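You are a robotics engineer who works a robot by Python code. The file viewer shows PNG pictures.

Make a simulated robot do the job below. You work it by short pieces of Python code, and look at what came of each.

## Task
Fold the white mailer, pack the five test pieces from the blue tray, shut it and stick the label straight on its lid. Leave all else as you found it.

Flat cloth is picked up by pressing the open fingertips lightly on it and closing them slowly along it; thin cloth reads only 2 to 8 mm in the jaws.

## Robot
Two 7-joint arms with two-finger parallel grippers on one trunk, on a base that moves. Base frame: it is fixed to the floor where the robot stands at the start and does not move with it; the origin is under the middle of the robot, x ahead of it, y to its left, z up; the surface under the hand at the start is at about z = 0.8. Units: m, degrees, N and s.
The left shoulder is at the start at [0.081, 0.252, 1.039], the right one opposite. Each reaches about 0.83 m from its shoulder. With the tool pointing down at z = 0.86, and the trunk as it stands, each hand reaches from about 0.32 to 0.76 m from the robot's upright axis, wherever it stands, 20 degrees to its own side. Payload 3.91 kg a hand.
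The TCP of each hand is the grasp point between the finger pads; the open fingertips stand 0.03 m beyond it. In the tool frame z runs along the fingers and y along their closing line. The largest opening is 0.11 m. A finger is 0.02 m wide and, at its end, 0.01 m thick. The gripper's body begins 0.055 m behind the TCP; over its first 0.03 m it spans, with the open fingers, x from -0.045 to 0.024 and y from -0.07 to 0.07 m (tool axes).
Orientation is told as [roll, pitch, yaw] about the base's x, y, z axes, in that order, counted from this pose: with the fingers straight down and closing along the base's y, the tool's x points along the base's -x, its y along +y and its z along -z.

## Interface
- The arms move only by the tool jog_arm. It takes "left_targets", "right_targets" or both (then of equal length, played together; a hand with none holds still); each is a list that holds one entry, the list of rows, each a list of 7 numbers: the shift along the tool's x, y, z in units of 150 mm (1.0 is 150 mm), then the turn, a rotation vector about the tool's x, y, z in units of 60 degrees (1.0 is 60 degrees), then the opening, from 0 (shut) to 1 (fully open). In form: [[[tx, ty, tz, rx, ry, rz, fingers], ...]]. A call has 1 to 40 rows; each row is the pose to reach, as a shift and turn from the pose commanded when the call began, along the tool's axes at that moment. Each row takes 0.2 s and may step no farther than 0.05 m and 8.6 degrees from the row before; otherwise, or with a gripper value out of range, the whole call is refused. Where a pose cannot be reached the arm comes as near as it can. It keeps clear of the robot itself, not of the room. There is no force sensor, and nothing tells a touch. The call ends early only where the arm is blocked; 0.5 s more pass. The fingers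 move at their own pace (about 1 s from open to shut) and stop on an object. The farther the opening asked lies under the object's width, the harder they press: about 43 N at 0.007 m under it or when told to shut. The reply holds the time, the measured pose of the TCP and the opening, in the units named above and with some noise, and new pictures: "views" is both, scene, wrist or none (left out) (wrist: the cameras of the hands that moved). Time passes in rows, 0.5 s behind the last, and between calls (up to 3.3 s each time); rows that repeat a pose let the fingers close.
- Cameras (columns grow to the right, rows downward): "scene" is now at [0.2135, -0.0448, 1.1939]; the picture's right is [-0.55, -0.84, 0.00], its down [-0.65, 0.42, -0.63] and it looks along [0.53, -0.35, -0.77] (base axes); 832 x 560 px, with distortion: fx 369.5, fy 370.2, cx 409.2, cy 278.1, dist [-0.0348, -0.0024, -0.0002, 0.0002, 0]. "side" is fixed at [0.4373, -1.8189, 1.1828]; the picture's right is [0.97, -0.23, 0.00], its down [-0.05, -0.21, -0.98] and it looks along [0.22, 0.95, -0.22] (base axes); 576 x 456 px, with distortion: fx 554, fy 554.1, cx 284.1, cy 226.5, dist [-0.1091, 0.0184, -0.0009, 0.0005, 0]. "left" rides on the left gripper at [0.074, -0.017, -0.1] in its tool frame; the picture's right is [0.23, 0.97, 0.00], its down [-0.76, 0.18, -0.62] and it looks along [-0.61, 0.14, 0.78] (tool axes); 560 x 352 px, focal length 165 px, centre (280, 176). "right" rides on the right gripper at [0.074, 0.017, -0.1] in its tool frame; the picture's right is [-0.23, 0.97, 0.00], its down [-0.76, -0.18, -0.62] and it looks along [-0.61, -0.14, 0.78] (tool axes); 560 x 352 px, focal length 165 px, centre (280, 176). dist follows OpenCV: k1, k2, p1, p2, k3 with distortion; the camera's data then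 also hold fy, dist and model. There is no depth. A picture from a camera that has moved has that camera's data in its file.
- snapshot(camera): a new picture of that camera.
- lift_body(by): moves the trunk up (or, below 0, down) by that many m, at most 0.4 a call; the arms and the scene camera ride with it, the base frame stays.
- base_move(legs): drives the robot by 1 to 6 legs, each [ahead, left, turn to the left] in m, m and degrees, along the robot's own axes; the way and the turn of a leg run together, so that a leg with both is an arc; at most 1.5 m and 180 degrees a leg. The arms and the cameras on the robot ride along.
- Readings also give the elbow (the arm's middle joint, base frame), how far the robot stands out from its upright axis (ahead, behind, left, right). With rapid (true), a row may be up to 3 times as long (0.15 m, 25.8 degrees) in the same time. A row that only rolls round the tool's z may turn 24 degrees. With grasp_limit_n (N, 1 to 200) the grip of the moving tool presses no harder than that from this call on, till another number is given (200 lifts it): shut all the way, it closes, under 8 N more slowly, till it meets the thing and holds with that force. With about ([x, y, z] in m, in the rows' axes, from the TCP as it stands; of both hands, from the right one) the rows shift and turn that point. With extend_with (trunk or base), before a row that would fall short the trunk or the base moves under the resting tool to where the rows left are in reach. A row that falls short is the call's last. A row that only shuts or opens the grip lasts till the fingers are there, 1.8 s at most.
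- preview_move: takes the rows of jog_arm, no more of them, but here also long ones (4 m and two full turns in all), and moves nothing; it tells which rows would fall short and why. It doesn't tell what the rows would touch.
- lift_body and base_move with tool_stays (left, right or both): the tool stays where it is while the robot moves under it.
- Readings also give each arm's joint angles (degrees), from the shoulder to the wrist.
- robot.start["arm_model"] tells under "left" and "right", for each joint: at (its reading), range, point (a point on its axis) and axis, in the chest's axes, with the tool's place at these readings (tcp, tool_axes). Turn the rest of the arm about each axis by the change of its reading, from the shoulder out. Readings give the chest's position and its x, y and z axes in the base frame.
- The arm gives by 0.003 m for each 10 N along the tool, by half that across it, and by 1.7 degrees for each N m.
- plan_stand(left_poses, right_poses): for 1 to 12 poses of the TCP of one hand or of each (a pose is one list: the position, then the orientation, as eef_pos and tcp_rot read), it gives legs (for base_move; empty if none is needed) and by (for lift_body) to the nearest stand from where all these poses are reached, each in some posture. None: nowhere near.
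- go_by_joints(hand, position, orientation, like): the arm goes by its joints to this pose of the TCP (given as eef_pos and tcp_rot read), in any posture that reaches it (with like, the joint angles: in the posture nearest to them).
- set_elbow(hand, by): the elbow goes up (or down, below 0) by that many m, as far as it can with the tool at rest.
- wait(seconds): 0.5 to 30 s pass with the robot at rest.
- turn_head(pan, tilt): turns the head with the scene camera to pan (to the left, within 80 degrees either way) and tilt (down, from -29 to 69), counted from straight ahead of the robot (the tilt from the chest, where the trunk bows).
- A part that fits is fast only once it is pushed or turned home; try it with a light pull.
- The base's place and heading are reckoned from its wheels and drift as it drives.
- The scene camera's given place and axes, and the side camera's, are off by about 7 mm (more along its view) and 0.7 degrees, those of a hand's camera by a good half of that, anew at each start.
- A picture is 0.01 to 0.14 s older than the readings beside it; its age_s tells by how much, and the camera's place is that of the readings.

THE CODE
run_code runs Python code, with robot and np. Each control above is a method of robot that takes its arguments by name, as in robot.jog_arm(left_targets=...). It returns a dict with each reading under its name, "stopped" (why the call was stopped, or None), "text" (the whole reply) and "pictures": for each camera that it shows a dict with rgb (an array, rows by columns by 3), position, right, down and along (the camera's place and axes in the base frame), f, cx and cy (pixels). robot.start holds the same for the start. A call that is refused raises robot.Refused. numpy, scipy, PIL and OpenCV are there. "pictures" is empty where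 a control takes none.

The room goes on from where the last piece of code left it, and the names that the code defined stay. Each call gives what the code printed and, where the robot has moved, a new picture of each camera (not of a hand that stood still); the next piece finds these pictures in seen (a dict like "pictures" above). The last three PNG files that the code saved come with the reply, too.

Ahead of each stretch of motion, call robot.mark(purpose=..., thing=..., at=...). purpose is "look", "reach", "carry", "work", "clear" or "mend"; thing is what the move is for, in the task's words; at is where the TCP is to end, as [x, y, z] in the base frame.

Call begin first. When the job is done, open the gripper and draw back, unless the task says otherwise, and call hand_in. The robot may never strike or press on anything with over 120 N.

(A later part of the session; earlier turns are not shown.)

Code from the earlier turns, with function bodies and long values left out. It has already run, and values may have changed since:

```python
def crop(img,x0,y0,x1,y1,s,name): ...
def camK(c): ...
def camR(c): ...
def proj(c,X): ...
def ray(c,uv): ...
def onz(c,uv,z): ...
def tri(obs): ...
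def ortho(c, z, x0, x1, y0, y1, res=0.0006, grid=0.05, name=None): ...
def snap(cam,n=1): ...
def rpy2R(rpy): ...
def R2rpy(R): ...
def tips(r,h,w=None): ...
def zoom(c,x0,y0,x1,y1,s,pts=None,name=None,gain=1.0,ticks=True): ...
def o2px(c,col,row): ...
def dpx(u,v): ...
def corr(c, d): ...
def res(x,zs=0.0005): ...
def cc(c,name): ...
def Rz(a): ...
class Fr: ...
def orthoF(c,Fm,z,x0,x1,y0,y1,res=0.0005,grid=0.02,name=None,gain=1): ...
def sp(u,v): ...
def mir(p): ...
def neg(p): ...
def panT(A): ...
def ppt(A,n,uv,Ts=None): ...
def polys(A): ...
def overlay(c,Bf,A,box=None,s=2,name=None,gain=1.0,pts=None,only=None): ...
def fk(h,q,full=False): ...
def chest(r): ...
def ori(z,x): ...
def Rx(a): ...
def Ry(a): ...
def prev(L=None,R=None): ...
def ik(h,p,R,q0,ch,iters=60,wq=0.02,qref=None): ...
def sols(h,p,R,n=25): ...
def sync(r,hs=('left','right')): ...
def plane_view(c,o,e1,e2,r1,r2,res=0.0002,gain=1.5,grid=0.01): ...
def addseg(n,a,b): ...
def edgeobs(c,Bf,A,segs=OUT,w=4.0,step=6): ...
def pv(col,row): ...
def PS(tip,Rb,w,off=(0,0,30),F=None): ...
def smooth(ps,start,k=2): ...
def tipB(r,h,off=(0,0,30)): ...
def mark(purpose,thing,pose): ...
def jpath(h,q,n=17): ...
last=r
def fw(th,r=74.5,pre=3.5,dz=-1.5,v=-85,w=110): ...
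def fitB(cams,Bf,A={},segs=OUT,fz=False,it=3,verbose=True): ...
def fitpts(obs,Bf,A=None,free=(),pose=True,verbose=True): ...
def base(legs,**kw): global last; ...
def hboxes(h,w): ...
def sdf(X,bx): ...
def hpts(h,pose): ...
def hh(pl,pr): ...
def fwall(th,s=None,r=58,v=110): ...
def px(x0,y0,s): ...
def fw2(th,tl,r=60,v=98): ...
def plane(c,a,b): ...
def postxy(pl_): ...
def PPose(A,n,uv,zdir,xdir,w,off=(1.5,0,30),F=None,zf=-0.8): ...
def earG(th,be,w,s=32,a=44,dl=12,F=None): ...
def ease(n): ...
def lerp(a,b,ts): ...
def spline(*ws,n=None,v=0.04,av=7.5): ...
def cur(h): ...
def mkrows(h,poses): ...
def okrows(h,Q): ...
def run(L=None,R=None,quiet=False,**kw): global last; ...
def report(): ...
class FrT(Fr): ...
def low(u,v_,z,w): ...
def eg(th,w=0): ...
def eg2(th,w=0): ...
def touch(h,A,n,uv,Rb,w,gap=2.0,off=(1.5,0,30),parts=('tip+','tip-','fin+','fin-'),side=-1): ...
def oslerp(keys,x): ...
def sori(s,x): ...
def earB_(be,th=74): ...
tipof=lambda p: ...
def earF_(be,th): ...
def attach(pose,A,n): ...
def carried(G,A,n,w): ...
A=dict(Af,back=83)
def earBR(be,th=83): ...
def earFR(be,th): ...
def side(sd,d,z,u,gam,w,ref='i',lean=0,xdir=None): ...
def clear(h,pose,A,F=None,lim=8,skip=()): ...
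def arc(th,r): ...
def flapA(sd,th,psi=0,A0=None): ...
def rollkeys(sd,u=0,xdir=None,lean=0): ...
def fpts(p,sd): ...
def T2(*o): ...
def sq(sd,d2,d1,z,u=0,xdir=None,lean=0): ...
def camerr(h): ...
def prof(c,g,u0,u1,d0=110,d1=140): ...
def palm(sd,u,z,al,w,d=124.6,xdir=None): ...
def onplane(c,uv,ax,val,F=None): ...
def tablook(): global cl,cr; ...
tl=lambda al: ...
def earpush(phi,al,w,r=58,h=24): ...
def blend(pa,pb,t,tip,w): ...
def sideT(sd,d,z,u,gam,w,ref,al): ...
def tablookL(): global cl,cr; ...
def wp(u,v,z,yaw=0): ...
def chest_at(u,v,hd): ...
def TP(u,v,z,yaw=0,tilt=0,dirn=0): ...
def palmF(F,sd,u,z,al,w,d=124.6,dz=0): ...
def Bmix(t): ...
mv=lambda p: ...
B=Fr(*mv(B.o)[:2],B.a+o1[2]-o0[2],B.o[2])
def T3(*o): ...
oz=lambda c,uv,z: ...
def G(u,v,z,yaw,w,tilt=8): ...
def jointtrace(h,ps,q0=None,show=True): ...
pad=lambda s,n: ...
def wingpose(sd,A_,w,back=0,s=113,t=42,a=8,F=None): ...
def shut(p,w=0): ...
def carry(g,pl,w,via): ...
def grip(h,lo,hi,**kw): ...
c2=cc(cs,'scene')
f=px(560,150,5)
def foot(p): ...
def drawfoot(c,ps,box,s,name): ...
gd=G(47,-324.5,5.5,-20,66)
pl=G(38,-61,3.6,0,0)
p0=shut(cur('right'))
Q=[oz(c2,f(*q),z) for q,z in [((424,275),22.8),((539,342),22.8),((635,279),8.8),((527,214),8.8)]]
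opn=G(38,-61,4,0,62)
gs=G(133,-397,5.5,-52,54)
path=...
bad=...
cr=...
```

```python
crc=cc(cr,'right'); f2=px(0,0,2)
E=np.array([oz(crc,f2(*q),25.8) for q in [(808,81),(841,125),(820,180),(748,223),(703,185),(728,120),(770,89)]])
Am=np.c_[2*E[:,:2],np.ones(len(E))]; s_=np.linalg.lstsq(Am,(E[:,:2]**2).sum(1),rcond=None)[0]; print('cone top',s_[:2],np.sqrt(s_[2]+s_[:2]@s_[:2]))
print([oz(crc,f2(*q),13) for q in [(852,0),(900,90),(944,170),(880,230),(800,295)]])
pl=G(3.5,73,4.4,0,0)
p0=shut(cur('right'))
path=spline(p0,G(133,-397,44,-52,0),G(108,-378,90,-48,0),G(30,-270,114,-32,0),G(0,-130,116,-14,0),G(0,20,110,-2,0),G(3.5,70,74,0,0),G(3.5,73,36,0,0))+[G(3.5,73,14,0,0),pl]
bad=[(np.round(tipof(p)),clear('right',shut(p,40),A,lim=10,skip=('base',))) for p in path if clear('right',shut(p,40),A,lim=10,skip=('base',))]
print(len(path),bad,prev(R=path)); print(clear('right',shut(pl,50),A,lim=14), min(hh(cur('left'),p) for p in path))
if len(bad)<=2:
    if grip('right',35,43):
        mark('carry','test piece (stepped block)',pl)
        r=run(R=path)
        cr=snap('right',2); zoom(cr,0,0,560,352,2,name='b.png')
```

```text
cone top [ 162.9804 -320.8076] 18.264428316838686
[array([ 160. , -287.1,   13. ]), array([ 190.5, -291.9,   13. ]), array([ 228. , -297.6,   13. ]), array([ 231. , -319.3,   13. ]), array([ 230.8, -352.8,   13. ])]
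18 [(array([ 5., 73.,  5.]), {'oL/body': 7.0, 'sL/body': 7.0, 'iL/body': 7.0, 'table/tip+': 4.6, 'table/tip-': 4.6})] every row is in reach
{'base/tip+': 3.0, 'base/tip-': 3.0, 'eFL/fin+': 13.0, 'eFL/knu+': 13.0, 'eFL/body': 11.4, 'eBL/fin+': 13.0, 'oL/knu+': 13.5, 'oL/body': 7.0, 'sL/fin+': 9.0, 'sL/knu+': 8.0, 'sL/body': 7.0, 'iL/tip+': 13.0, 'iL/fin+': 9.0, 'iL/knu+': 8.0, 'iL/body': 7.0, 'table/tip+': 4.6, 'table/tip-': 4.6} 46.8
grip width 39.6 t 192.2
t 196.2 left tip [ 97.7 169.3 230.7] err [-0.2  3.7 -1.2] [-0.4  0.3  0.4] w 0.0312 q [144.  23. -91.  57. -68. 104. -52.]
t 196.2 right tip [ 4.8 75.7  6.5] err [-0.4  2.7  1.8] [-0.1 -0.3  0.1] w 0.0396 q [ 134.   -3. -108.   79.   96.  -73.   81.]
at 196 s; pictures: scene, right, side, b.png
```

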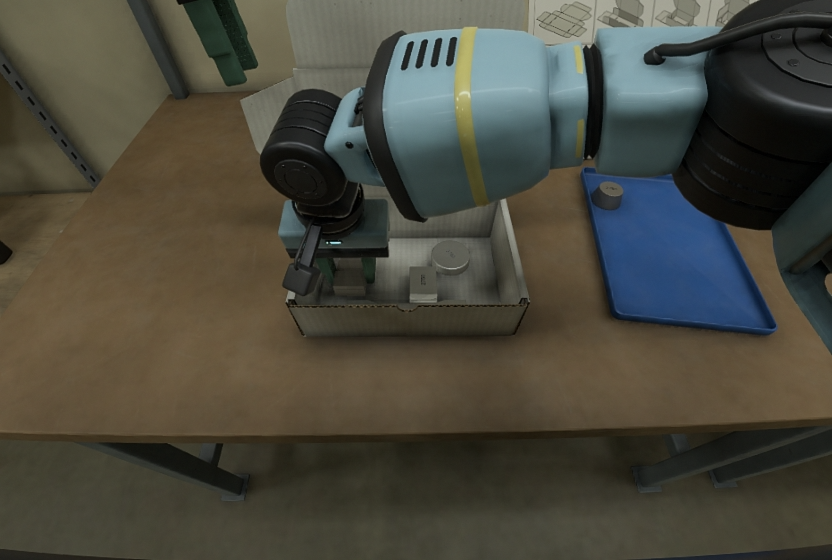

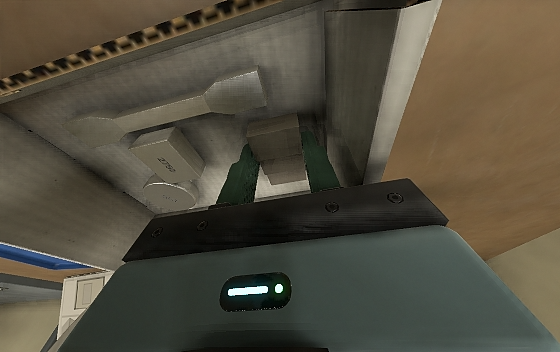

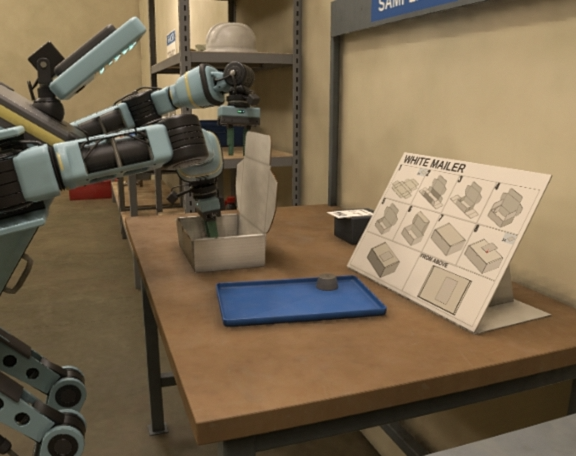

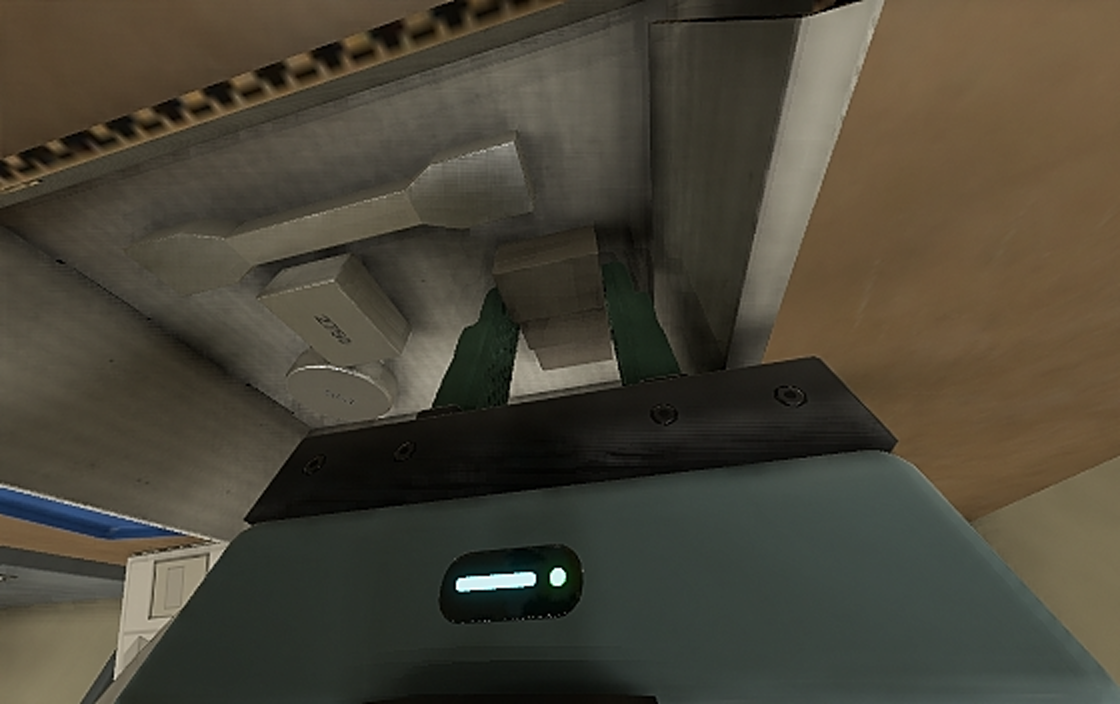

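```python
opn=G(3.5,73,5,0,48)
gc=G(161.5,-320,5.5,-82,57)
path=spline(opn,G(3.5,72,45,0,48),G(1,56,98,-2,50),G(0,-60,116,-18,56),G(14,-200,116,-40,57),G(70,-305,106,-62,57),G(148,-322,76,-79,57),G(161.5,-320,44,-82,57))+[G(161.5,-320,19,-82,57),gc]
bad=[(np.round(tipof(p)),clear('right',p,A,lim=12,skip=('base',))) for p in path if clear('right',p,A,lim=12,skip=('base',))]
print(len(path),bad,prev(R=[opn]+path)); print(min(hh(cur('left'),p) for p in path))
```

```text
18 [(array([ 5., 72., 44.]), {'sL/fin+': 10.9, 'iL/fin+': 10.9}), (array([ 162., -321.,    6.]), {'table/tip+': 5.7, 'table/tip-': 5.7})] every row is in reach
48.9
at 196 s; pictures: scene, side
```

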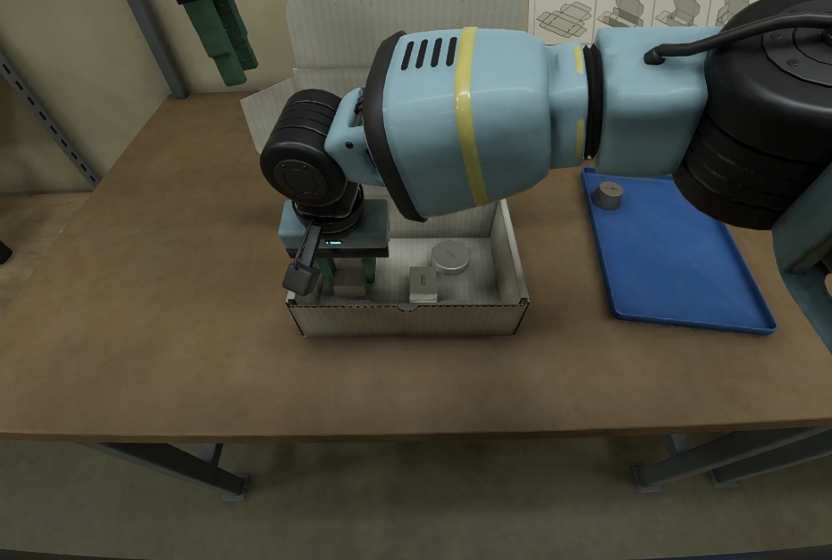

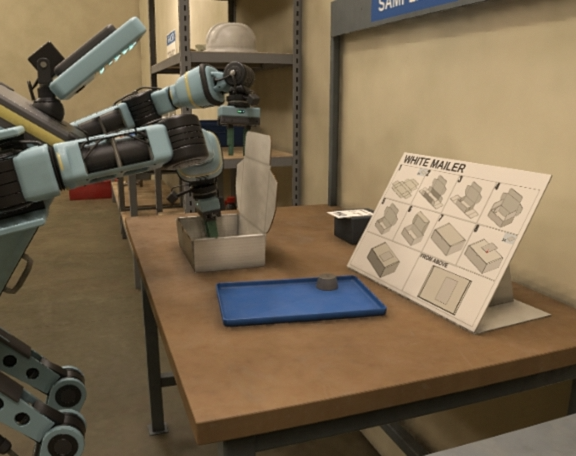

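```python
mark('clear','test piece (stepped block)',G(1,56,98,-2,50))
r=run(R=[opn,opn],quiet=True)
mark('reach','test piece (cone)',gc)
r=run(R=path)
cr=snap('right',2); zoom(cr,0,0,560,352,2,name='b.png')
```

```text
t 201.0 left tip [ 98.2 169.7 229.3] err [ 0.4  4.2 -2.6] [-0.4  0.4  0.4] w 0.0312 q [143.  23. -92.  57. -68. 104. -52.]
t 201.0 right tip [ 163.1 -321.9    7.3] err [ 1.3 -0.4  1.5] [-0.2 -0.1  0.1] w 0.0565 q [ 132.   26. -117.   53.  102.  -79.  106.]
at 201 s; pictures: scene, right, side, b.png
```

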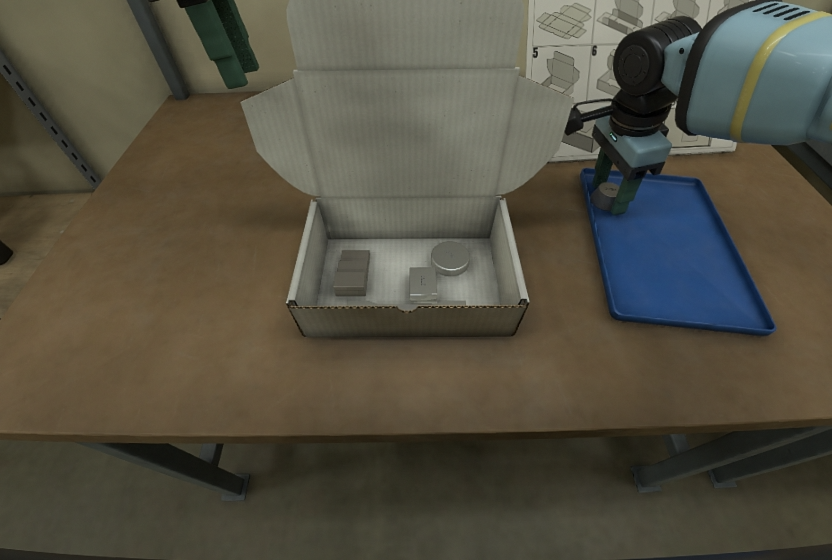

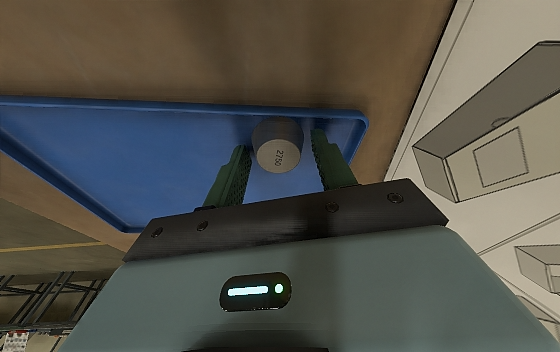

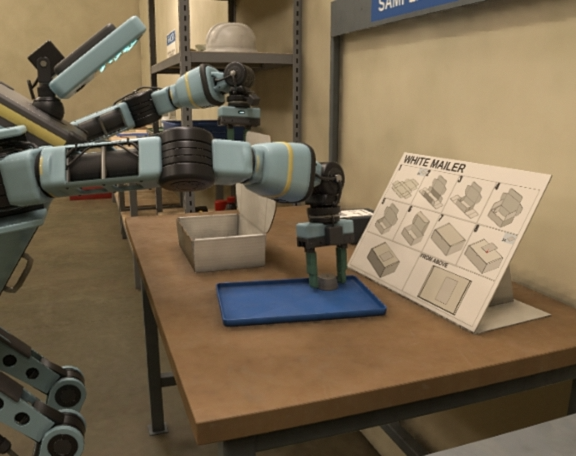

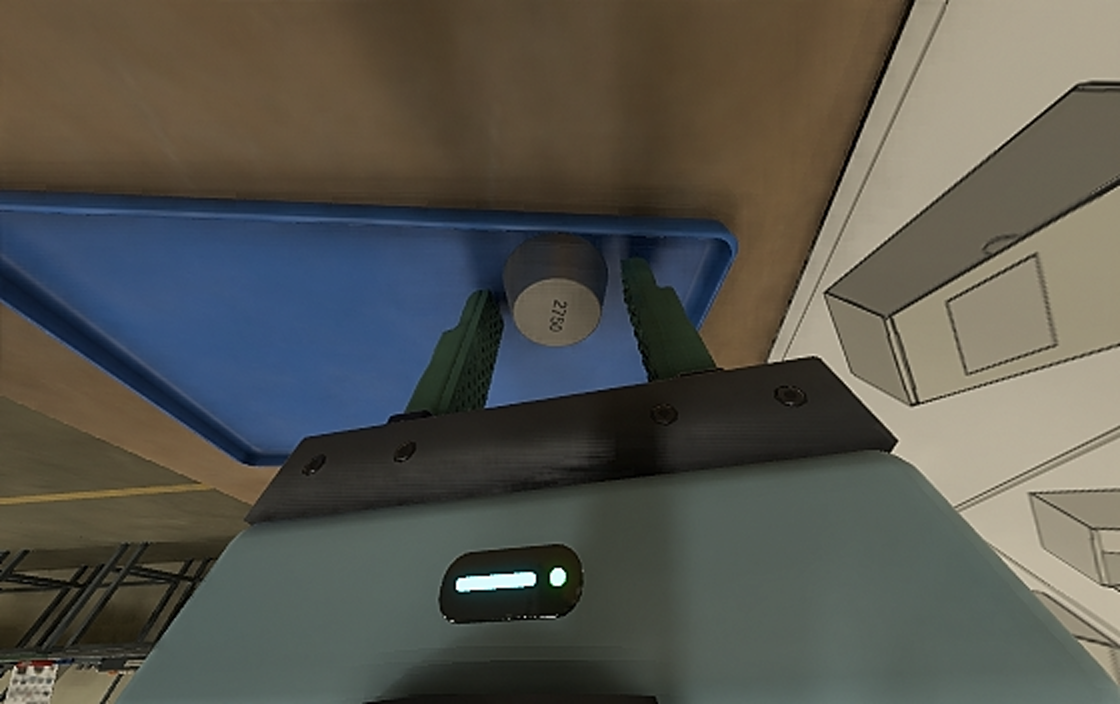

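```python
pl=G(38,10,5,0,0)
p0=shut(cur('right'))
path=spline(p0,G(161.5,-321,44,-82,0),G(138,-324,86,-77,0),G(60,-300,110,-58,0),G(16,-190,116,-34,0),G(18,-55,112,-8,0),G(33,7,76,0,0),G(38,10,38,0,0))+[G(38,10,15,0,0),pl]
bad=[(np.round(tipof(p)),clear('right',shut(p,44),A,lim=12,skip=('base',))) for p in path if clear('right',shut(p,44),A,lim=12,skip=('base',))]
print(len(path),bad,prev(R=path)); print(clear('right',shut(pl,53),A,lim=14), min(hh(cur('left'),p) for p in path))
if len(bad)<=2:
    if grip('right',37,47):
        mark('carry','test piece (cone)',pl)
        r=run(R=path)
        cr=snap('right',2); zoom(cr,0,0,560,352,2,name='b.png')
```

```text
17 [(array([39., 10.,  5.]), {'table/tip+': 5.2, 'table/tip-': 5.2})] every row is in reach
{'base/tip+': 3.6, 'base/tip-': 3.6, 'table/tip+': 5.2, 'table/tip-': 5.2} 71.1
grip width 43.6 t 201.9
t 205.7 left tip [ 99.6 169.3 229.3] err [ 1.7  3.7 -2.6] [-0.4  0.3  0.4] w 0.0312 q [144.  23. -91.  57. -68. 104. -52.]
t 205.7 right tip [38.5 10.5  5.5] err [-1.3  0.6  0.2] [-0.2 -0.5 -0. ] w 0.0436 q [ 134.    6. -109.   82.   95.  -72.   75.]
at 206 s; pictures: scene, right, side, b.png
```

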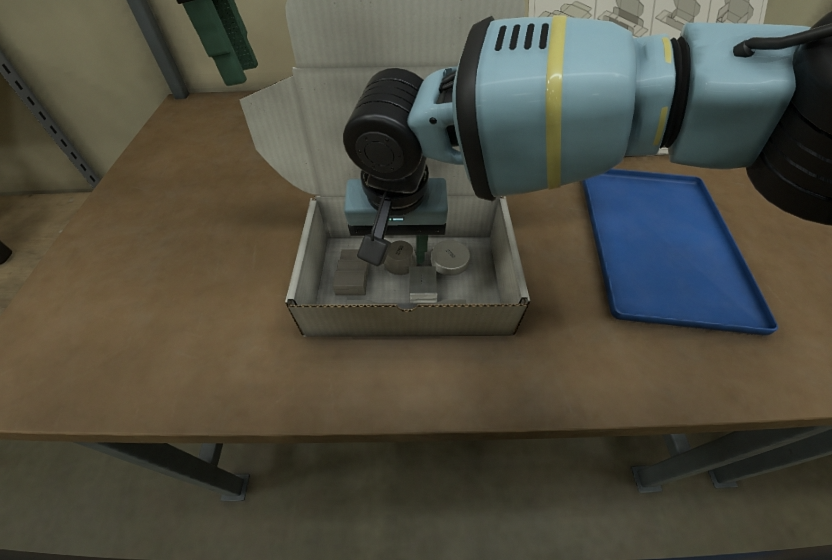

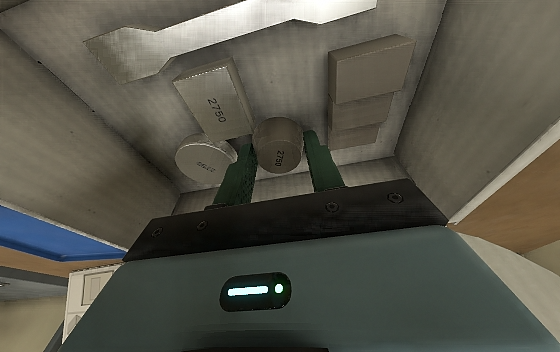

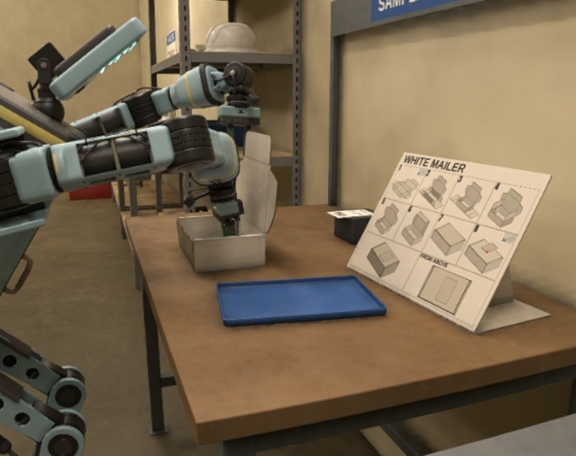

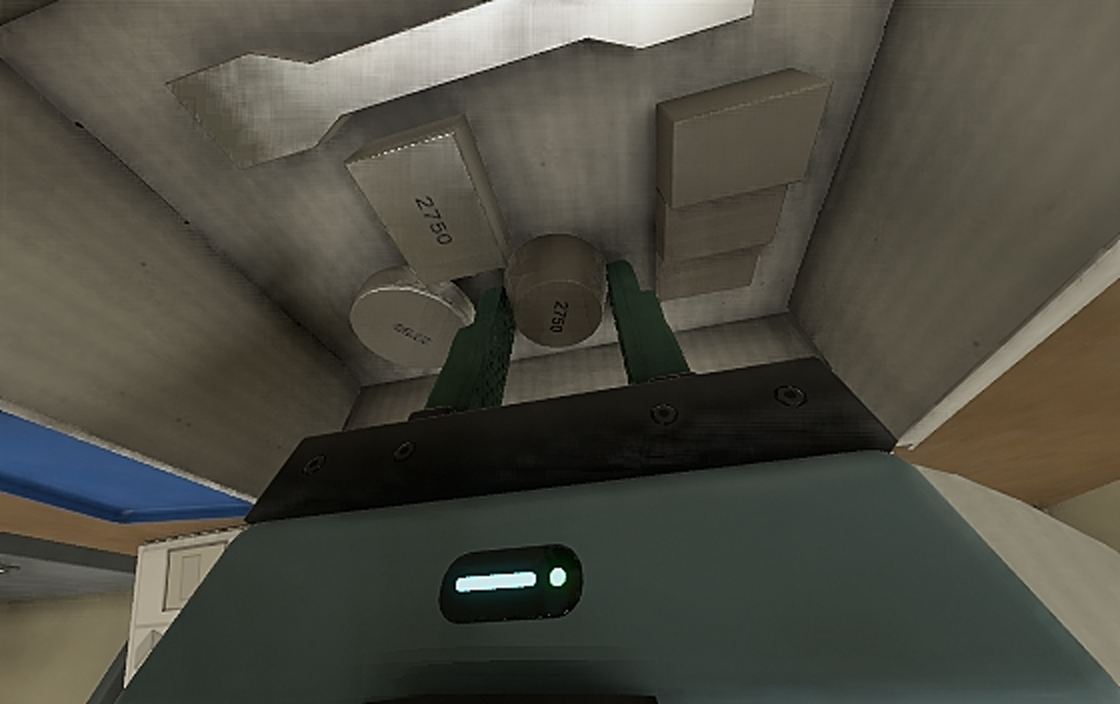

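```python
def trace(h,ps,q0,dback=0,dz=0):
    cp,cR=chest(last); ch=(cp-B.R[:,0]*dback/1000+[0,0,dz/1000],cR); q=np.array(q0,float); out=[]
    for p in ps:
        q,e,pts=ik(h,p[0],p[1],q,ch,iters=40); out.append((q.copy(),e,pts))
    return out
def Aw(w,l,**k): return {**A,'wL':w,'wR':w,'lid':l,**k}
for a_ in (8,0,-8):
  for db in (0,60,100):
    s=''
    for h,sd in(('left',1),('right',-1)):
        ps=[wingpose(sd,Aw(0,1),30,back=45,a=a_)]+[wingpose(sd,Aw(w,1),0,a=a_) for w in (0,25,50,75,98)]+[wingpose(sd,Aw(98,l),0,a=a_) for l in (15,30,40,50,57)]+[wingpose(sd,Aw(90,57),0,a=a_,back=35)]
        o=trace(h,ps,last[h+'_joint angles'],db)
        s+=' | %s maxerr %.3f q4 %s end %s'%(h,max(x[1] for x in o),[int(x[0][3]) for x in o[-5:]],o[-2][0].round())
    print(a_,db,s)
print((B.l(np.array(last['chest position']))*1000).round(), [(B.l(x)*1000).round() for x in o[-2][2]])
```

```text
8 0  | left maxerr 0.057 q4 [122, 132, 139, 142, 144] end [ 133.   32. -106.  143. -149.  101.  119.] | right maxerr 0.036 q4 [120, 130, 138, 141, 144] end [ 126.   31.  -98.  141.   29. -106.  114.]
8 60  | left maxerr 0.007 q4 [110, 120, 128, 132, 138] end [ 129.   35. -102.  132. -151.   92.  110.] | right maxerr 1.219 q4 [2, 2, 2, 2, 2] end [ 170.  -23.  -70.    2.   90. -115. -172.]
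8 100  | left maxerr 0.053 q4 [101, 112, 120, 124, 131] end [ 128.   35. -100.  125. -152.   86.  105.] | right maxerr 1.183 q4 [99, 111, 139, 144, 144] end [ 170.  -23. -146.  144.   -4.   -0. -126.]
0 0  | left maxerr 0.020 q4 [116, 127, 136, 140, 144] end [ 132.   35.  -99.  141. -139.   96.  113.] | right maxerr 0.001 q4 [115, 126, 134, 139, 144] end [ 129.   33.  -95.  139.   41. -100.  112.]
0 60  | left maxerr 0.015 q4 [103, 115, 125, 129, 135] end [ 129.   36.  -97.  130. -141.   89.  104.] | right maxerr 0.018 q4 [102, 114, 123, 128, 133] end [123.  34. -90. 128.  38. -94. 101.]
0 100  | left maxerr 0.058 q4 [94, 107, 116, 121, 127] end [ 128.   36.  -95.  122. -141.   84.   99.] | right maxerr 0.057 q4 [92, 105, 115, 120, 126] end [121.  33. -87. 121.  36. -89.  95.]
-8 0  | left maxerr 0.000 q4 [110, 122, 131, 137, 141] end [ 132.   37.  -94.  137. -128.   92.  108.] | right maxerr 0.000 q4 [108, 120, 130, 135, 139] end [130.  34. -92. 136.  52. -95. 108.]
-8 60  | left maxerr 0.021 q4 [96, 109, 120, 126, 130] end [ 130.   37.  -93.  126. -130.   86.   98.] | right maxerr 0.980 q4 [52, 108, 120, 127, 132] end [ 170.  -14. -147.  128.   71.  -28. -172.]
-8 100  | left maxerr 0.064 q4 [86, 100, 111, 117, 122] end [ 128.   36.  -92.  118. -130.   82.   93.] | right maxerr 1.250 q4 [2, 2, 2, 2, 2] end [ 157.  -23.  -85.    2.   82.  -63. -172.]
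[-458.   -8.  256.] [array([-540., -190.,  245.]), array([-540., -260.,  245.]), array([-463., -221.,  296.]), array([-296., -102.,  410.]), array([-210.,  -87.,  464.]), array([-53.,   2., 569.]), array([ -6.,  10., 542.])]
at 206 s; pictures: none, as the robot has not moved
```

```python
for a_,t_,s_ in ((8,42,113),(2,48,113),(0,50,113),(0,50,108),(-3,52,110)):
    print('a,t,s',a_,t_,s_)
    for h,sd in(('left',1),('right',-1)):
        As=[Aw(w,1) for w in (0,25,50,75,98)]+[Aw(98,l) for l in (15,30,40,50,56)]
        ps=[wingpose(sd,A_,2,a=a_,t=t_,s=s_) for A_ in As]
        q0=last[h+'_joint angles'] if h=='left' else [134,20,-105,70,85,-90,-10]
        pre=wingpose(sd,As[0],30,a=a_,t=t_,s=s_,back=45)
        o=trace(h,[pre,pre]+ps,q0)[1:]
        cl={}
        for A_,p in zip(As,ps):
            for k,d in clear(h,p,A_,lim=12).items():
                if k.split('/')[0] in('wL','wR') and k.split('/')[1][:3] in('tip','fin'): continue
                cl[k]=min(cl.get(k,99),d)
        print(h,'err',[round(x[1],3) for x in o if x[1]>1e-3],'q4',[int(x[0][3]) for x in o],'q6',[int(x[0][5]) for x in o],cl)
print('hh',hh(wingpose(1,Aw(98,30),2),wingpose(-1,Aw(98,30),2)))
```

```text
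a,t,s 8 42 113
left err [] q4 [56, 63, 74, 81, 83, 82, 103, 122, 132, 139, 142] q6 [102, 98, 95, 95, 95, 96, 92, 90, 92, 96, 99] {}
right err [] q4 [56, 63, 73, 79, 82, 80, 102, 120, 130, 138, 140] q6 [-105, -101, -98, -97, -98, -99, -93, -92, -95, -100, -105] {'tuck/block': 5.0}
a,t,s 2 48 113
left err [] q4 [55, 62, 70, 76, 78, 77, 99, 119, 129, 137, 141] q6 [104, 100, 99, 99, 98, 98, 92, 90, 91, 94, 97] {'tuck/cam': 7.9}
right err [] q4 [55, 62, 70, 75, 77, 75, 98, 117, 128, 136, 139] q6 [-107, -103, -102, -101, -101, -101, -94, -91, -93, -97, -101] {'tuck/block': 0.9}
a,t,s 0 50 113
left err [] q4 [54, 62, 69, 74, 76, 75, 98, 118, 128, 137, 140] q6 [105, 101, 100, 100, 99, 99, 93, 90, 90, 93, 96] {'tuck/cam': 5.5}
right err [] q4 [54, 61, 68, 73, 75, 74, 97, 116, 127, 135, 139] q6 [-108, -103, -103, -102, -102, -102, -95, -91, -92, -96, -99] {'tuck/block': -0.4}
a,t,s 0 50 108
left err [] q4 [55, 62, 70, 75, 77, 76, 98, 118, 128, 136, 140] q6 [105, 100, 100, 100, 99, 99, 92, 89, 90, 93, 95] {'tuck/cam': 0.5}
right err [] q4 [55, 62, 69, 74, 75, 74, 97, 116, 126, 135, 138] q6 [-107, -103, -102, -102, -102, -101, -94, -91, -92, -95, -99] {'tuck/block': -0.4}
a,t,s -3 52 110
left err [] q4 [54, 62, 68, 72, 74, 73, 96, 116, 127, 135, 139] q6 [106, 102, 102, 102, 101, 100, 93, 89, 89, 92, 94] {'tuck/cam': -2.7}
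right err [] q4 [54, 61, 67, 71, 72, 71, 94, 114, 125, 134, 137] q6 [-108, -104, -104, -104, -103, -103, -95, -91, -91, -94, -97] {'tuck/block': -4.1, 'tuck/body': 11.8}
hh 89.6
at 206 s; pictures: none, as the robot has not moved
```

```python
cd=snap('side',8); zoom(cd,310,190,400,260,12,name='a.png',gain=1.2)
cl=snap('left',3); zoom(cl,0,0,560,352,2,name='b.png')
zoom(cd,340,140,560,340,6,name='c.png')
```

```text
at 206 s; pictures: a.png, b.png, c.png
```

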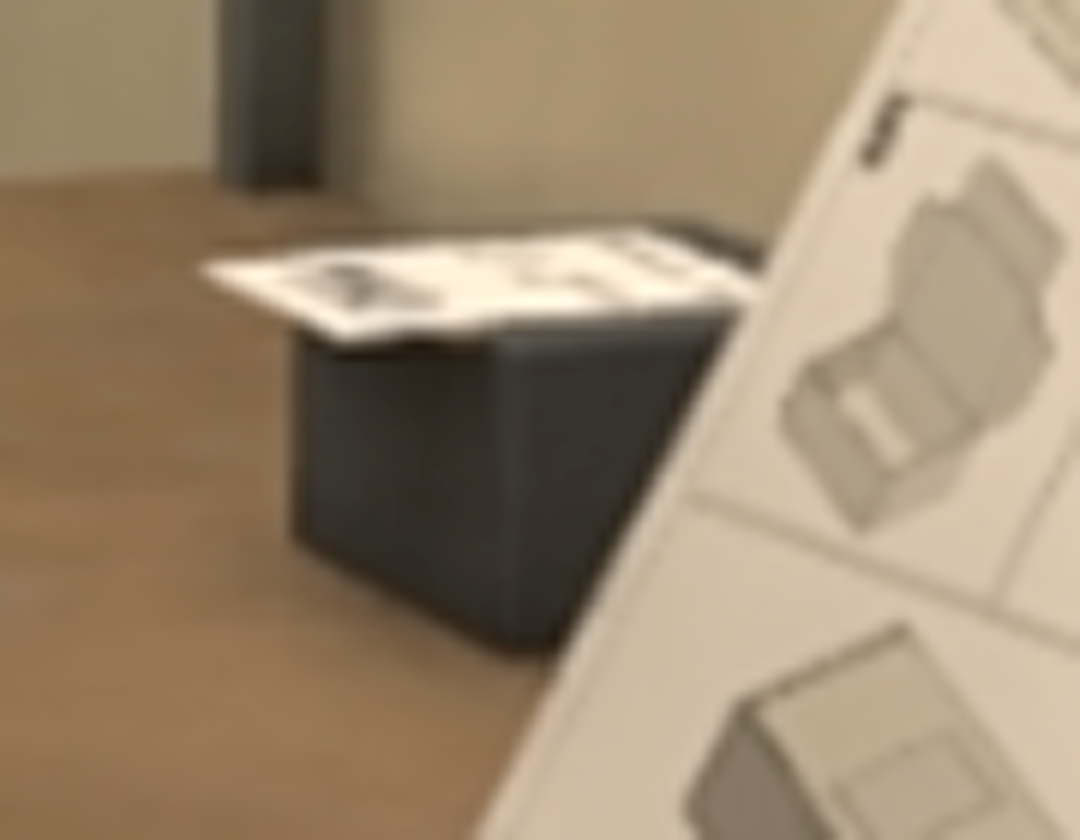

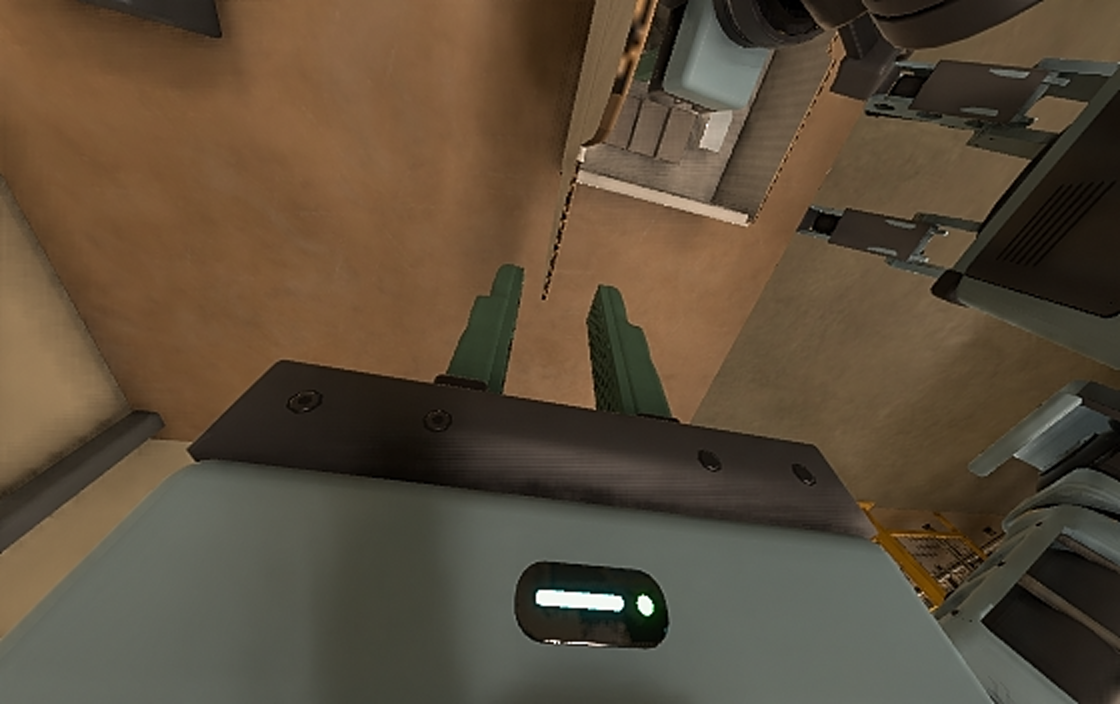

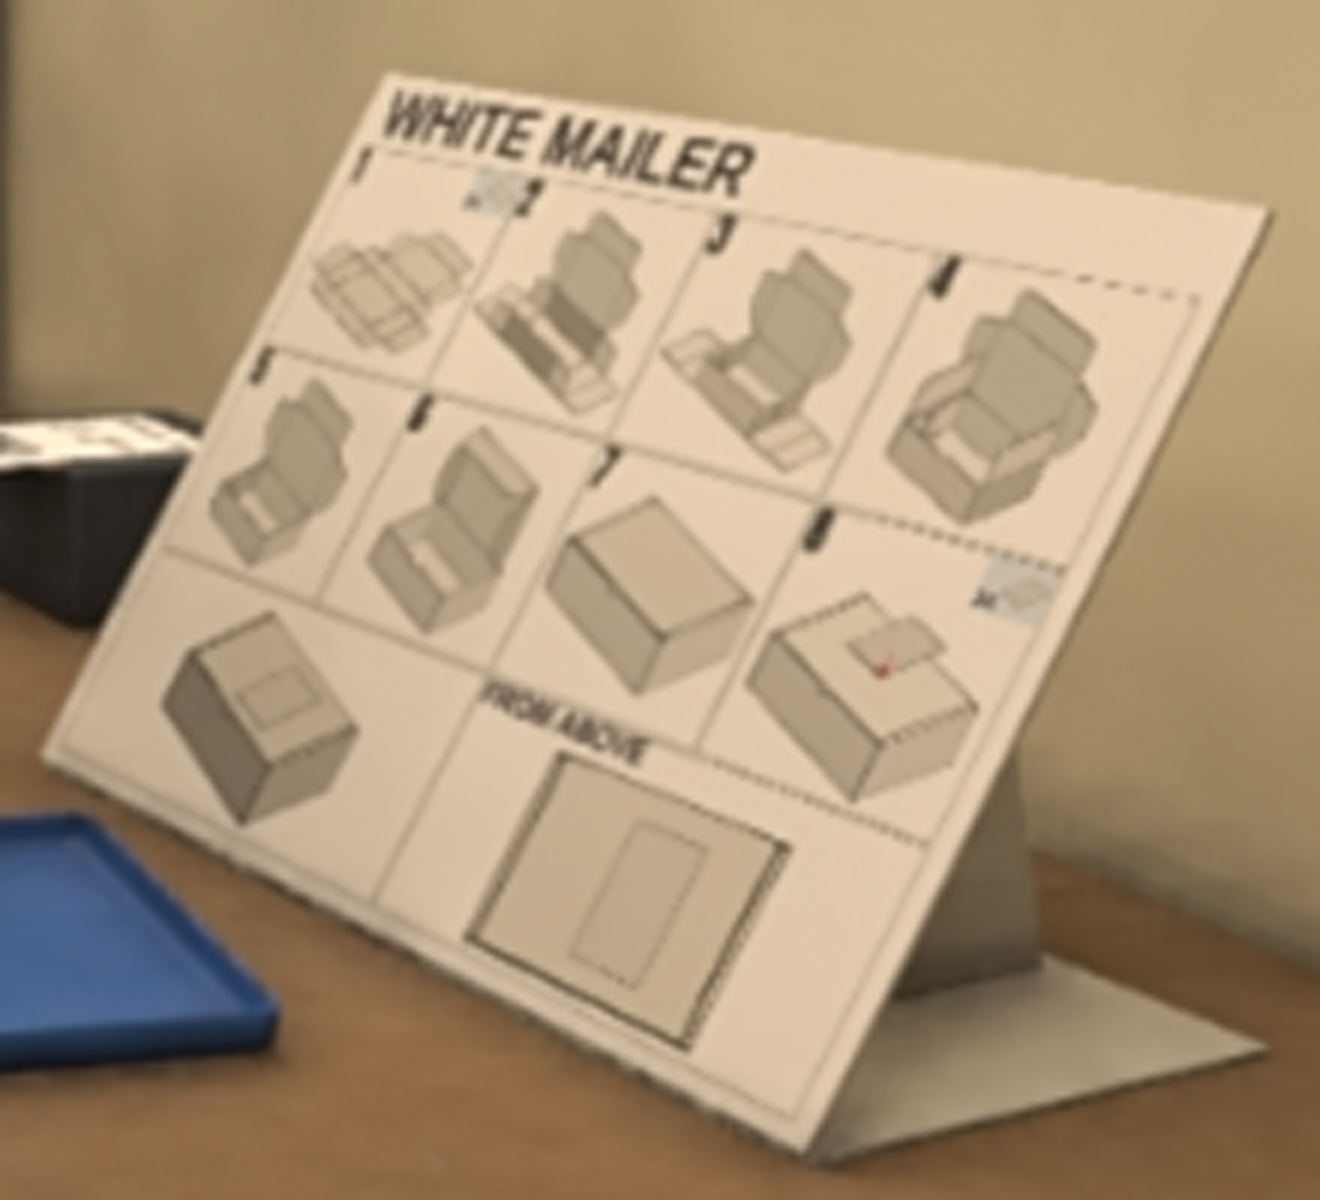

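```python
def seq(sd,lmax=55):
    ps=[wingpose(sd,Aw(0,1),30,back=45),wingpose(sd,Aw(0,1),30)]+[wingpose(sd,Aw(w,1),2) for w in (20,40,60,80,98)]+[wingpose(sd,Aw(98,l),2) for l in (12,24,34,42,48,52,lmax)]
    ps+=[wingpose(sd,Aw(90,lmax),20,back=16,a=5),wingpose(sd,Aw(90,lmax),20,back=34,a=2)]
    return ps
print('L',prev(L=seq(1)))
Rpre=[G(36,8,60,0,53),G(20,-10,130,10,45),G(20,-90,220,45,36)]
print('R',prev(R=Rpre+seq(-1)))
print('both',prev(L=[cur('left')]*3+seq(1),R=Rpre+seq(-1)))
```

```text
L left hand would fall short: row 16 (row 16: joint 4 at its end (1 is at the shoulder); short by 0.018 m and 3.0 degrees; the last pose is in reach with the trunk moved by 0.05 m; with extend_with the robot looks for a place from which the rows are in reach)
R every row is in reach
both left hand would fall short: row 19 (row 19: joint 4 at its end (1 is at the shoulder); short by 0.018 m and 3.0 degrees; the last pose is in reach with the trunk moved by 0.05 m; with extend_with the robot looks for a place from which the rows are in reach)
at 206 s; pictures: scene, side
```

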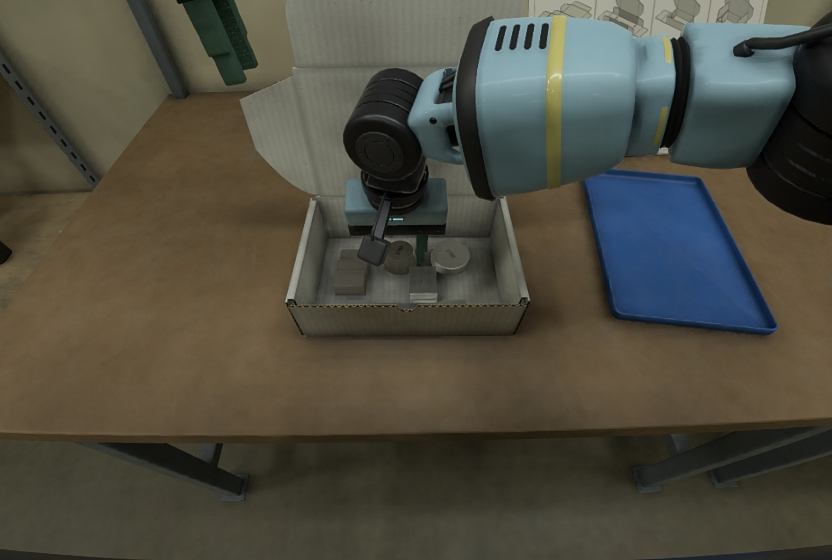

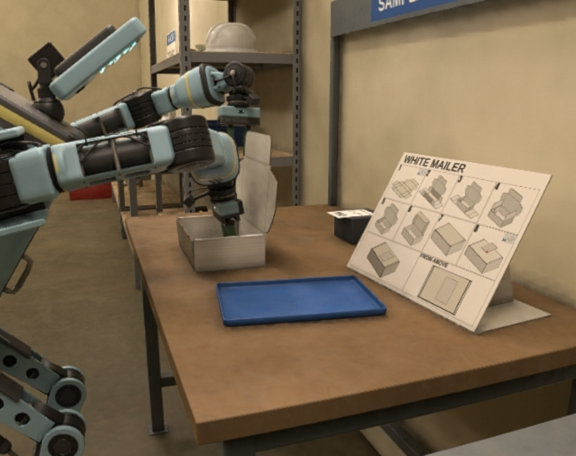

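```python
def toolR(psi,side=-1):
    p=np.radians(psi); return ori((np.cos(p),0,-np.sin(p)),(0,side,0))
def lidpt(A_,n,s,v=0,z=-2.):
    R_,t_=panT(A_)[n]; return (R_@np.array([s,v,z])/1000+t_)*1000
def forkB(A_,psi,w,v0,ai=44):
    Rb=toolR(psi); y=Rb[:,1]
    delta=(180-A_['back']-A_['lid'])-A_.get('tuck',0)
    P=lidpt(A_,'tuck',314+ai+10,v0)-10*y if delta>psi-90 else lidpt(A_,'tuck',314+ai,v0)
    return PS(P-y*w/2,Rb,w,off=(1.5,0,30))
def forkA(A_,psi,v0,aA=45,w=None,dz=0):
    Rb=toolR(psi); y=Rb[:,1]; P=lidpt(A_,'lid',314-aA,v0)
    if w is None:
        T0=lidpt(A_,'tuck',314,v0); n=panT(A_)['tuck'][0][:,2]; w=((T0-P)@n)/(y@n)
    return PS(P+y*w/2+[0,0,dz],Rb,w,off=(1.5,0,30))
V0=-35
for db in (0,40):
    print('db',db)
    for h,sd in(('left',1),('right',-1)):
        q0=last[h+'_joint angles'] if h=='left' else [134,20,-105,70,85,-90,-10]
        ps=seq(sd); o=trace(h,[ps[0]]+ps,q0,db)[1:]
        print(h,'err',[round(x[1],3) for x in o if x[1]>1e-3],'q4',[int(x[0][3]) for x in o],'q6',[int(x[0][5]) for x in o])
    fk_=[forkB(Aw(90,55,tuck=t),80,57,V0) for t in (0,0,25,50,75,100)]+[forkA(Aw(90,l,tuck=100),80,V0) for l in (55,65,75)]+[forkA(Aw(90,96,tuck=88),98,V0,w=56)]
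    for p,x in zip(fk_,trace('right',fk_,[134,20,-105,100,85,-90,-10],db)): print(tipof(p).round(),round(p[2]*110),x[0].round(),round(x[1],3))
    for tilt in (10,25):
      for side in (1,-1):
        p=PS((337,39,69),toolR(tilt,side),10); x=trace('left',[p,p,p],[133,32,-106,80,-149,60,29 if side>0 else -150],db)[-1]; print('label',tilt,side,x[0].round(),round(x[1],3))
```

```text
db 0
left err [np.float64(0.004), np.float64(0.015)] q4 [56, 63, 72, 78, 82, 83, 82, 99, 115, 126, 134, 138, 140, 142, 144, 144] q6 [102, 98, 96, 95, 95, 96, 96, 92, 90, 91, 93, 95, 97, 99, 97, 98]
right err [] q4 [56, 63, 71, 77, 81, 82, 80, 97, 113, 125, 132, 136, 139, 140, 142, 143] q6 [-105, -101, -99, -97, -97, -98, -99, -94, -92, -93, -95, -99, -101, -104, -102, -101]
[-37. -34. 218.] 57 [146.  17. -84.  97. 103. -98.  -8.] 0.0
[-37. -34. 218.] 57 [145.  17. -84.  97. 103. -98.  -8.] 0.0
[-48. -34. 197.] 57 [144.  18. -84. 101. 102. -97.  -5.] 0.0
[-50. -33. 174.] 57 [142.  19. -86. 104. 100. -95.  -4.] 0.0
[-43. -34. 156.] 57 [140.  19. -87. 104.  98. -94.  -4.] 0.0
[-29. -33. 143.] 57 [138.  18. -88. 102.  96. -93.  -6.] 0.0
[-28. -34. 143.] 60 [138.  18. -88. 101.  96. -93.  -6.] 0.0
[-36. -33. 127.] 54 [137.  19. -89. 104.  94. -92.  -4.] 0.0
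[-42. -33. 110.] 50 [135.  19. -90. 106.  92. -91.  -3.] 0.0
[-53. -33.  78.] 56 [130.  17. -91.  95. 105. -93. -12.] 0.0
label 10 1 [ 111.    3.  -95.   48. -164.   43.  172.] 0.112
label 10 -1 [ 124.   -3. -130.   45. -164.   42.   29.] 0.003
label 25 1 [ 115.    0.  -90.   41. -155.   43.  161.] 0.0
label 25 -1 [ 122.   -1. -111.   41. -142.   39.   -8.] 0.0
db 40
left err [] q4 [34, 45, 57, 65, 70, 71, 70, 89, 107, 118, 126, 131, 133, 135, 137, 138] q6 [105, 100, 97, 95, 95, 95, 96, 91, 88, 88, 89, 91, 92, 94, 93, 94]
right err [] q4 [34, 45, 56, 64, 68, 70, 68, 88, 105, 117, 125, 129, 132, 133, 135, 136] q6 [-108, -103, -100, -98, -98, -98, -99, -93, -91, -91, -93, -95, -97, -99, -98, -98]
[-37. -34. 218.] 57 [145.  15. -85.  88. 101. -98. -16.] 0.0
[-37. -34. 218.] 57 [144.  15. -85.  88. 101. -98. -15.] 0.0
[-48. -34. 197.] 57 [143.  16. -86.  93. 100. -97. -12.] 0.0
[-50. -33. 174.] 57 [141.  17. -87.  95.  98. -95. -11.] 0.0
[-43. -34. 156.] 57 [139.  17. -88.  95.  96. -94. -11.] 0.0
[-29. -33. 143.] 57 [137.  17. -88.  93.  94. -93. -13.] 0.0
[-28. -34. 143.] 60 [137.  17. -88.  93.  94. -93. -13.] 0.0
[-36. -33. 127.] 54 [136.  17. -89.  95.  93. -92. -11.] 0.0
[-42. -33. 110.] 50 [134.  18. -90.  98.  91. -91. -10.] 0.0
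[-53. -33.  78.] 56 [130.  15. -91.  85. 104. -94. -19.] 0.0
label 10 1 [ 111.  -16. -114.    6. -164.   21.  172.] 0.094
label 10 -1 [ 118.  -14. -147.   18. -144.   25.   28.] 0.034
label 25 1 [ 122.  -11. -136.   20. -110.   26.  162.] 0.031
label 25 -1 [ 122.  -11. -137.   19. -108.   26.  -18.] 0.032
at 206 s; pictures: none, as the robot has not moved
```

```python
def wp2(sd,A_,w,s,t,a,dv=0,yaw=0):
    p=wingpose(sd,A_,w,s=s,t=t,a=a); Rb=Rz(yaw)@B.R.T@p[1]
    tip=B.l(p[0]+p[1]@np.array([1.5,0,30])/1000)*1000+[0,sd*dv,0]
    return PS(tip,Rb,w,off=(1.5,0,30))
LM=54
Ain=Aw(88,LM)
def chk(h,ps,A_,q0,lim=8,skipf=True,other=None):
    o=trace(h,ps,q0)
    for p,x in zip(ps,o):
        print(tipof(p).round(),round(p[2]*110),x[0].round(),'ERR %.3f'%x[1] if x[1]>1e-3 else '',clear(h,p,A_,lim=lim),'' if other is None else (hh(p,other) if h=='left' else hh(other,p)))
    return o[-1][0]
qL=[133,32,-106,141,-149,101,119]; qR=[126,31,-98,139,29,-104,114]
l0=wingpose(1,Aw(98,LM),2)
outL=spline(l0,wp2(1,Aw(92,LM),14,122,52,1),wp2(1,Aw(90,LM),16,137,66,-10),wp2(1,Aw(90,LM),16,144,70,-19,dv=35),wp2(1,Aw(90,LM),16,140,60,-32,dv=85),v=0.02,av=5)
fB0=forkB(Aw(88,LM,tuck=0),80,57,V0)
chk('left',outL,Ain,qL,other=fB0)
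for t in (30,60,100): print(t,clear('left',outL[-1],Aw(88,LM,tuck=t),lim=20),hh(outL[-1],forkB(Aw(88,LM,tuck=t),80,57,V0)))
```

```text
[-33. 114. 114.] 10 [ 134.   35. -101.  142. -139.   97.  112.]  {'wL/tip+': 7.9, 'wL/tip-': -0.1, 'wL/fin-': 7.8} 84.2
[-41. 115. 113.] 14 [ 134.   36.  -99.  142. -134.   96.  108.]  {'wL/tip-': 3.8} 86.0
[-51. 116. 113.] 15 [ 135.   37.  -96.  142. -127.   95.  105.]  {'wL/tip-': 5.5} 86.6
[-59. 117. 113.] 16 [ 136.   37.  -94.  141. -120.   94.  103.]  {'wL/tip-': 7.1} 86.9
[-66. 127. 113.] 16 [ 136.   40.  -92.  140. -114.   93.   99.]  {'wL/tip+': 6.6} 91.1
[-69. 147. 114.] 16 [ 135.   44.  -89.  139. -109.   92.   94.]  {} 101.9
[-68. 166. 115.] 16 [ 134.   48.  -87.  137. -104.   91.   88.]  {} 113.9
[-65. 185. 117.] 16 [134.  51. -86. 133. -98.  92.  82.]  {} 125.7
[-59. 202. 120.] 16 [134.  53. -85. 129. -94.  92.  76.]  {} 139.3
30 {} 132.6
60 {} 129.5
100 {} 129.5
at 206 s; pictures: none, as the robot has not moved
```

```python
A0=Aw(0,1)
opn=G(38,10,5,0,53)
preR=wingpose(-1,A0,30,back=45); gR=wingpose(-1,A0,30); gL=wingpose(1,A0,30)
g0=G(30,6,70,0,53)
pathR=spline(opn,G(37,10,42,0,53),blend(g0,preR,0.12,(22,-6,104),48),blend(g0,preR,0.5,(16,-95,196),36),blend(g0,preR,0.85,(52,-156,240),30),blend(g0,preR,1,(90,-166,238),30),wingpose(-1,A0,30,back=24),gR,v=0.038)
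pathL=[cur('left')]*(len(pathR)-4)+spline(cur('left'),gL,n=4)
chk('right',pathR,A0,last['right_joint angles'],lim=16,other=gL)
print(prev(L=pathL,R=pathR))
```

```text
[38. 10. 43.] 53 [129.   8. -95.  82.  88. -84.  74.]  {} 58.0
[29.  4. 78.] 51 [130.  10. -91.  85.  90. -88.  70.]  {} 66.3
[ 22.  -8. 107.] 48 [132.  13. -89.  87.  92. -90.  63.]  {} 78.5
[ 20. -23. 130.] 45 [134.  16. -87.  89.  95. -91.  55.]  {} 89.2
[ 19. -42. 152.] 42 [136.  19. -86.  90.  97. -93.  46.]  {} 107.4
[ 17. -64. 171.] 40 [137.  22. -84.  91. 100. -94.  36.]  {} 127.2
[ 16. -86. 188.] 37 [138.  25. -83.  91. 103. -96.  27.]  {} 145.4
[  17. -104.  204.] 35 [140.  28. -83.  90. 105. -97.  17.]  {} 161.3
[  23. -123.  219.] 33 [141.  29. -82.  87. 107. -99.   6.]  {} 177.1
[  33. -139.  232.] 31 [ 142.   29.  -83.   83.  108. -101.   -5.]  {} 191.3
[  44. -151.  238.] 30 [ 143.   29.  -83.   78.  109. -102.  -16.]  {} 201.8
[  55. -157.  240.] 30 [ 143.   28.  -84.   74.  110. -104.  -27.]  {} 207.2
[  74. -163.  239.] 30 [ 143.   25.  -86.   66.  110. -105.  -39.]  {} 210.1
[  95. -163.  224.] 30 [ 141.   22.  -87.   59.  108. -105.  -48.]  {} 208.3
[  95. -157.  188.] 30 [ 138.   23.  -87.   63.  106. -101.  -46.]  {'tuck/block': 13.1, 'wR/tip+': 14.0, 'wR/fin+': 14.2} 204.8
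every row is in reach
at 206 s; pictures: scene, side
```

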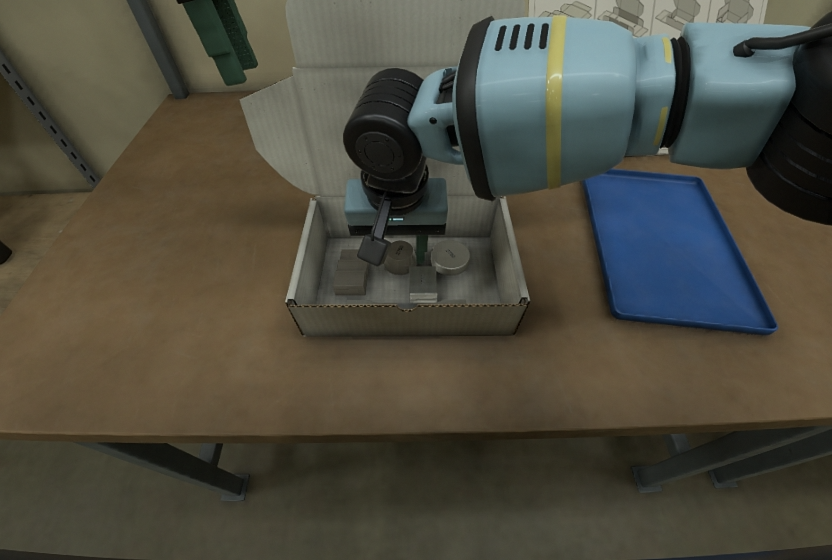

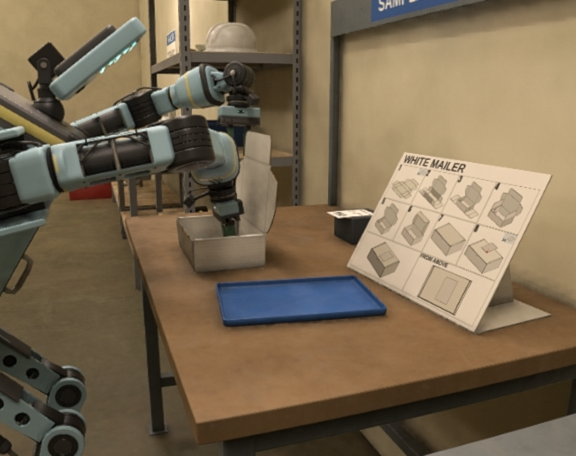

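```python
pathR=spline(opn,G(37,10,42,0,53),blend(g0,preR,0.12,(22,-6,104),48),blend(g0,preR,0.5,(16,-95,200),36),blend(g0,preR,0.85,(54,-156,246),30),blend(g0,preR,1,(93,-166,242),30),v=0.038)+[wingpose(-1,A0,30,back=b) for b in (40,24,8,0)]
pathL=[cur('left')]*(len(pathR)-4)+[wingpose(1,A0,30,back=b) for b in (38,24,8,0)]
print([ (tipof(p).round(),clear('right',p,A0,lim=12)) for p in pathR if clear('right',p,A0,lim=12)])
mark('clear','test piece (cone)',G(22,-6,104,0,48))
r=run(R=[opn,opn],quiet=True)
mark('reach','lid wings of the mailer',gR)
r=run(L=pathL,R=pathR)
cs=cc(snap('scene',3),'scene'); cl=cc(snap('left',3),'left'); cr=cc(snap('right',3),'right')
overlay(cs,B,A0,box=(200,0,620,350),s=3,name='a.png'); overlay(cl,B,A0,s=2,name='b.png'); overlay(cr,B,A0,s=2,name='c.png')
```

```text
[]
t 210.6 left tip [ 95.1 160.7 183.2] err [-0.1  1.4 -4.2] [-0.4  0.4  0.4] w 0.0312 q [140.  25. -92.  64. -70.  99. -49.]
t 210.6 right tip [  95.  -156.   188.7] err [-0.4  0.7  1. ] [-0.3 -0.2 -0. ] w 0.0296 q [140.  24. -90.  64. 109. -99. -46.]
at 211 s; pictures: scene, right, left, side, a.png, b.png, c.png
```

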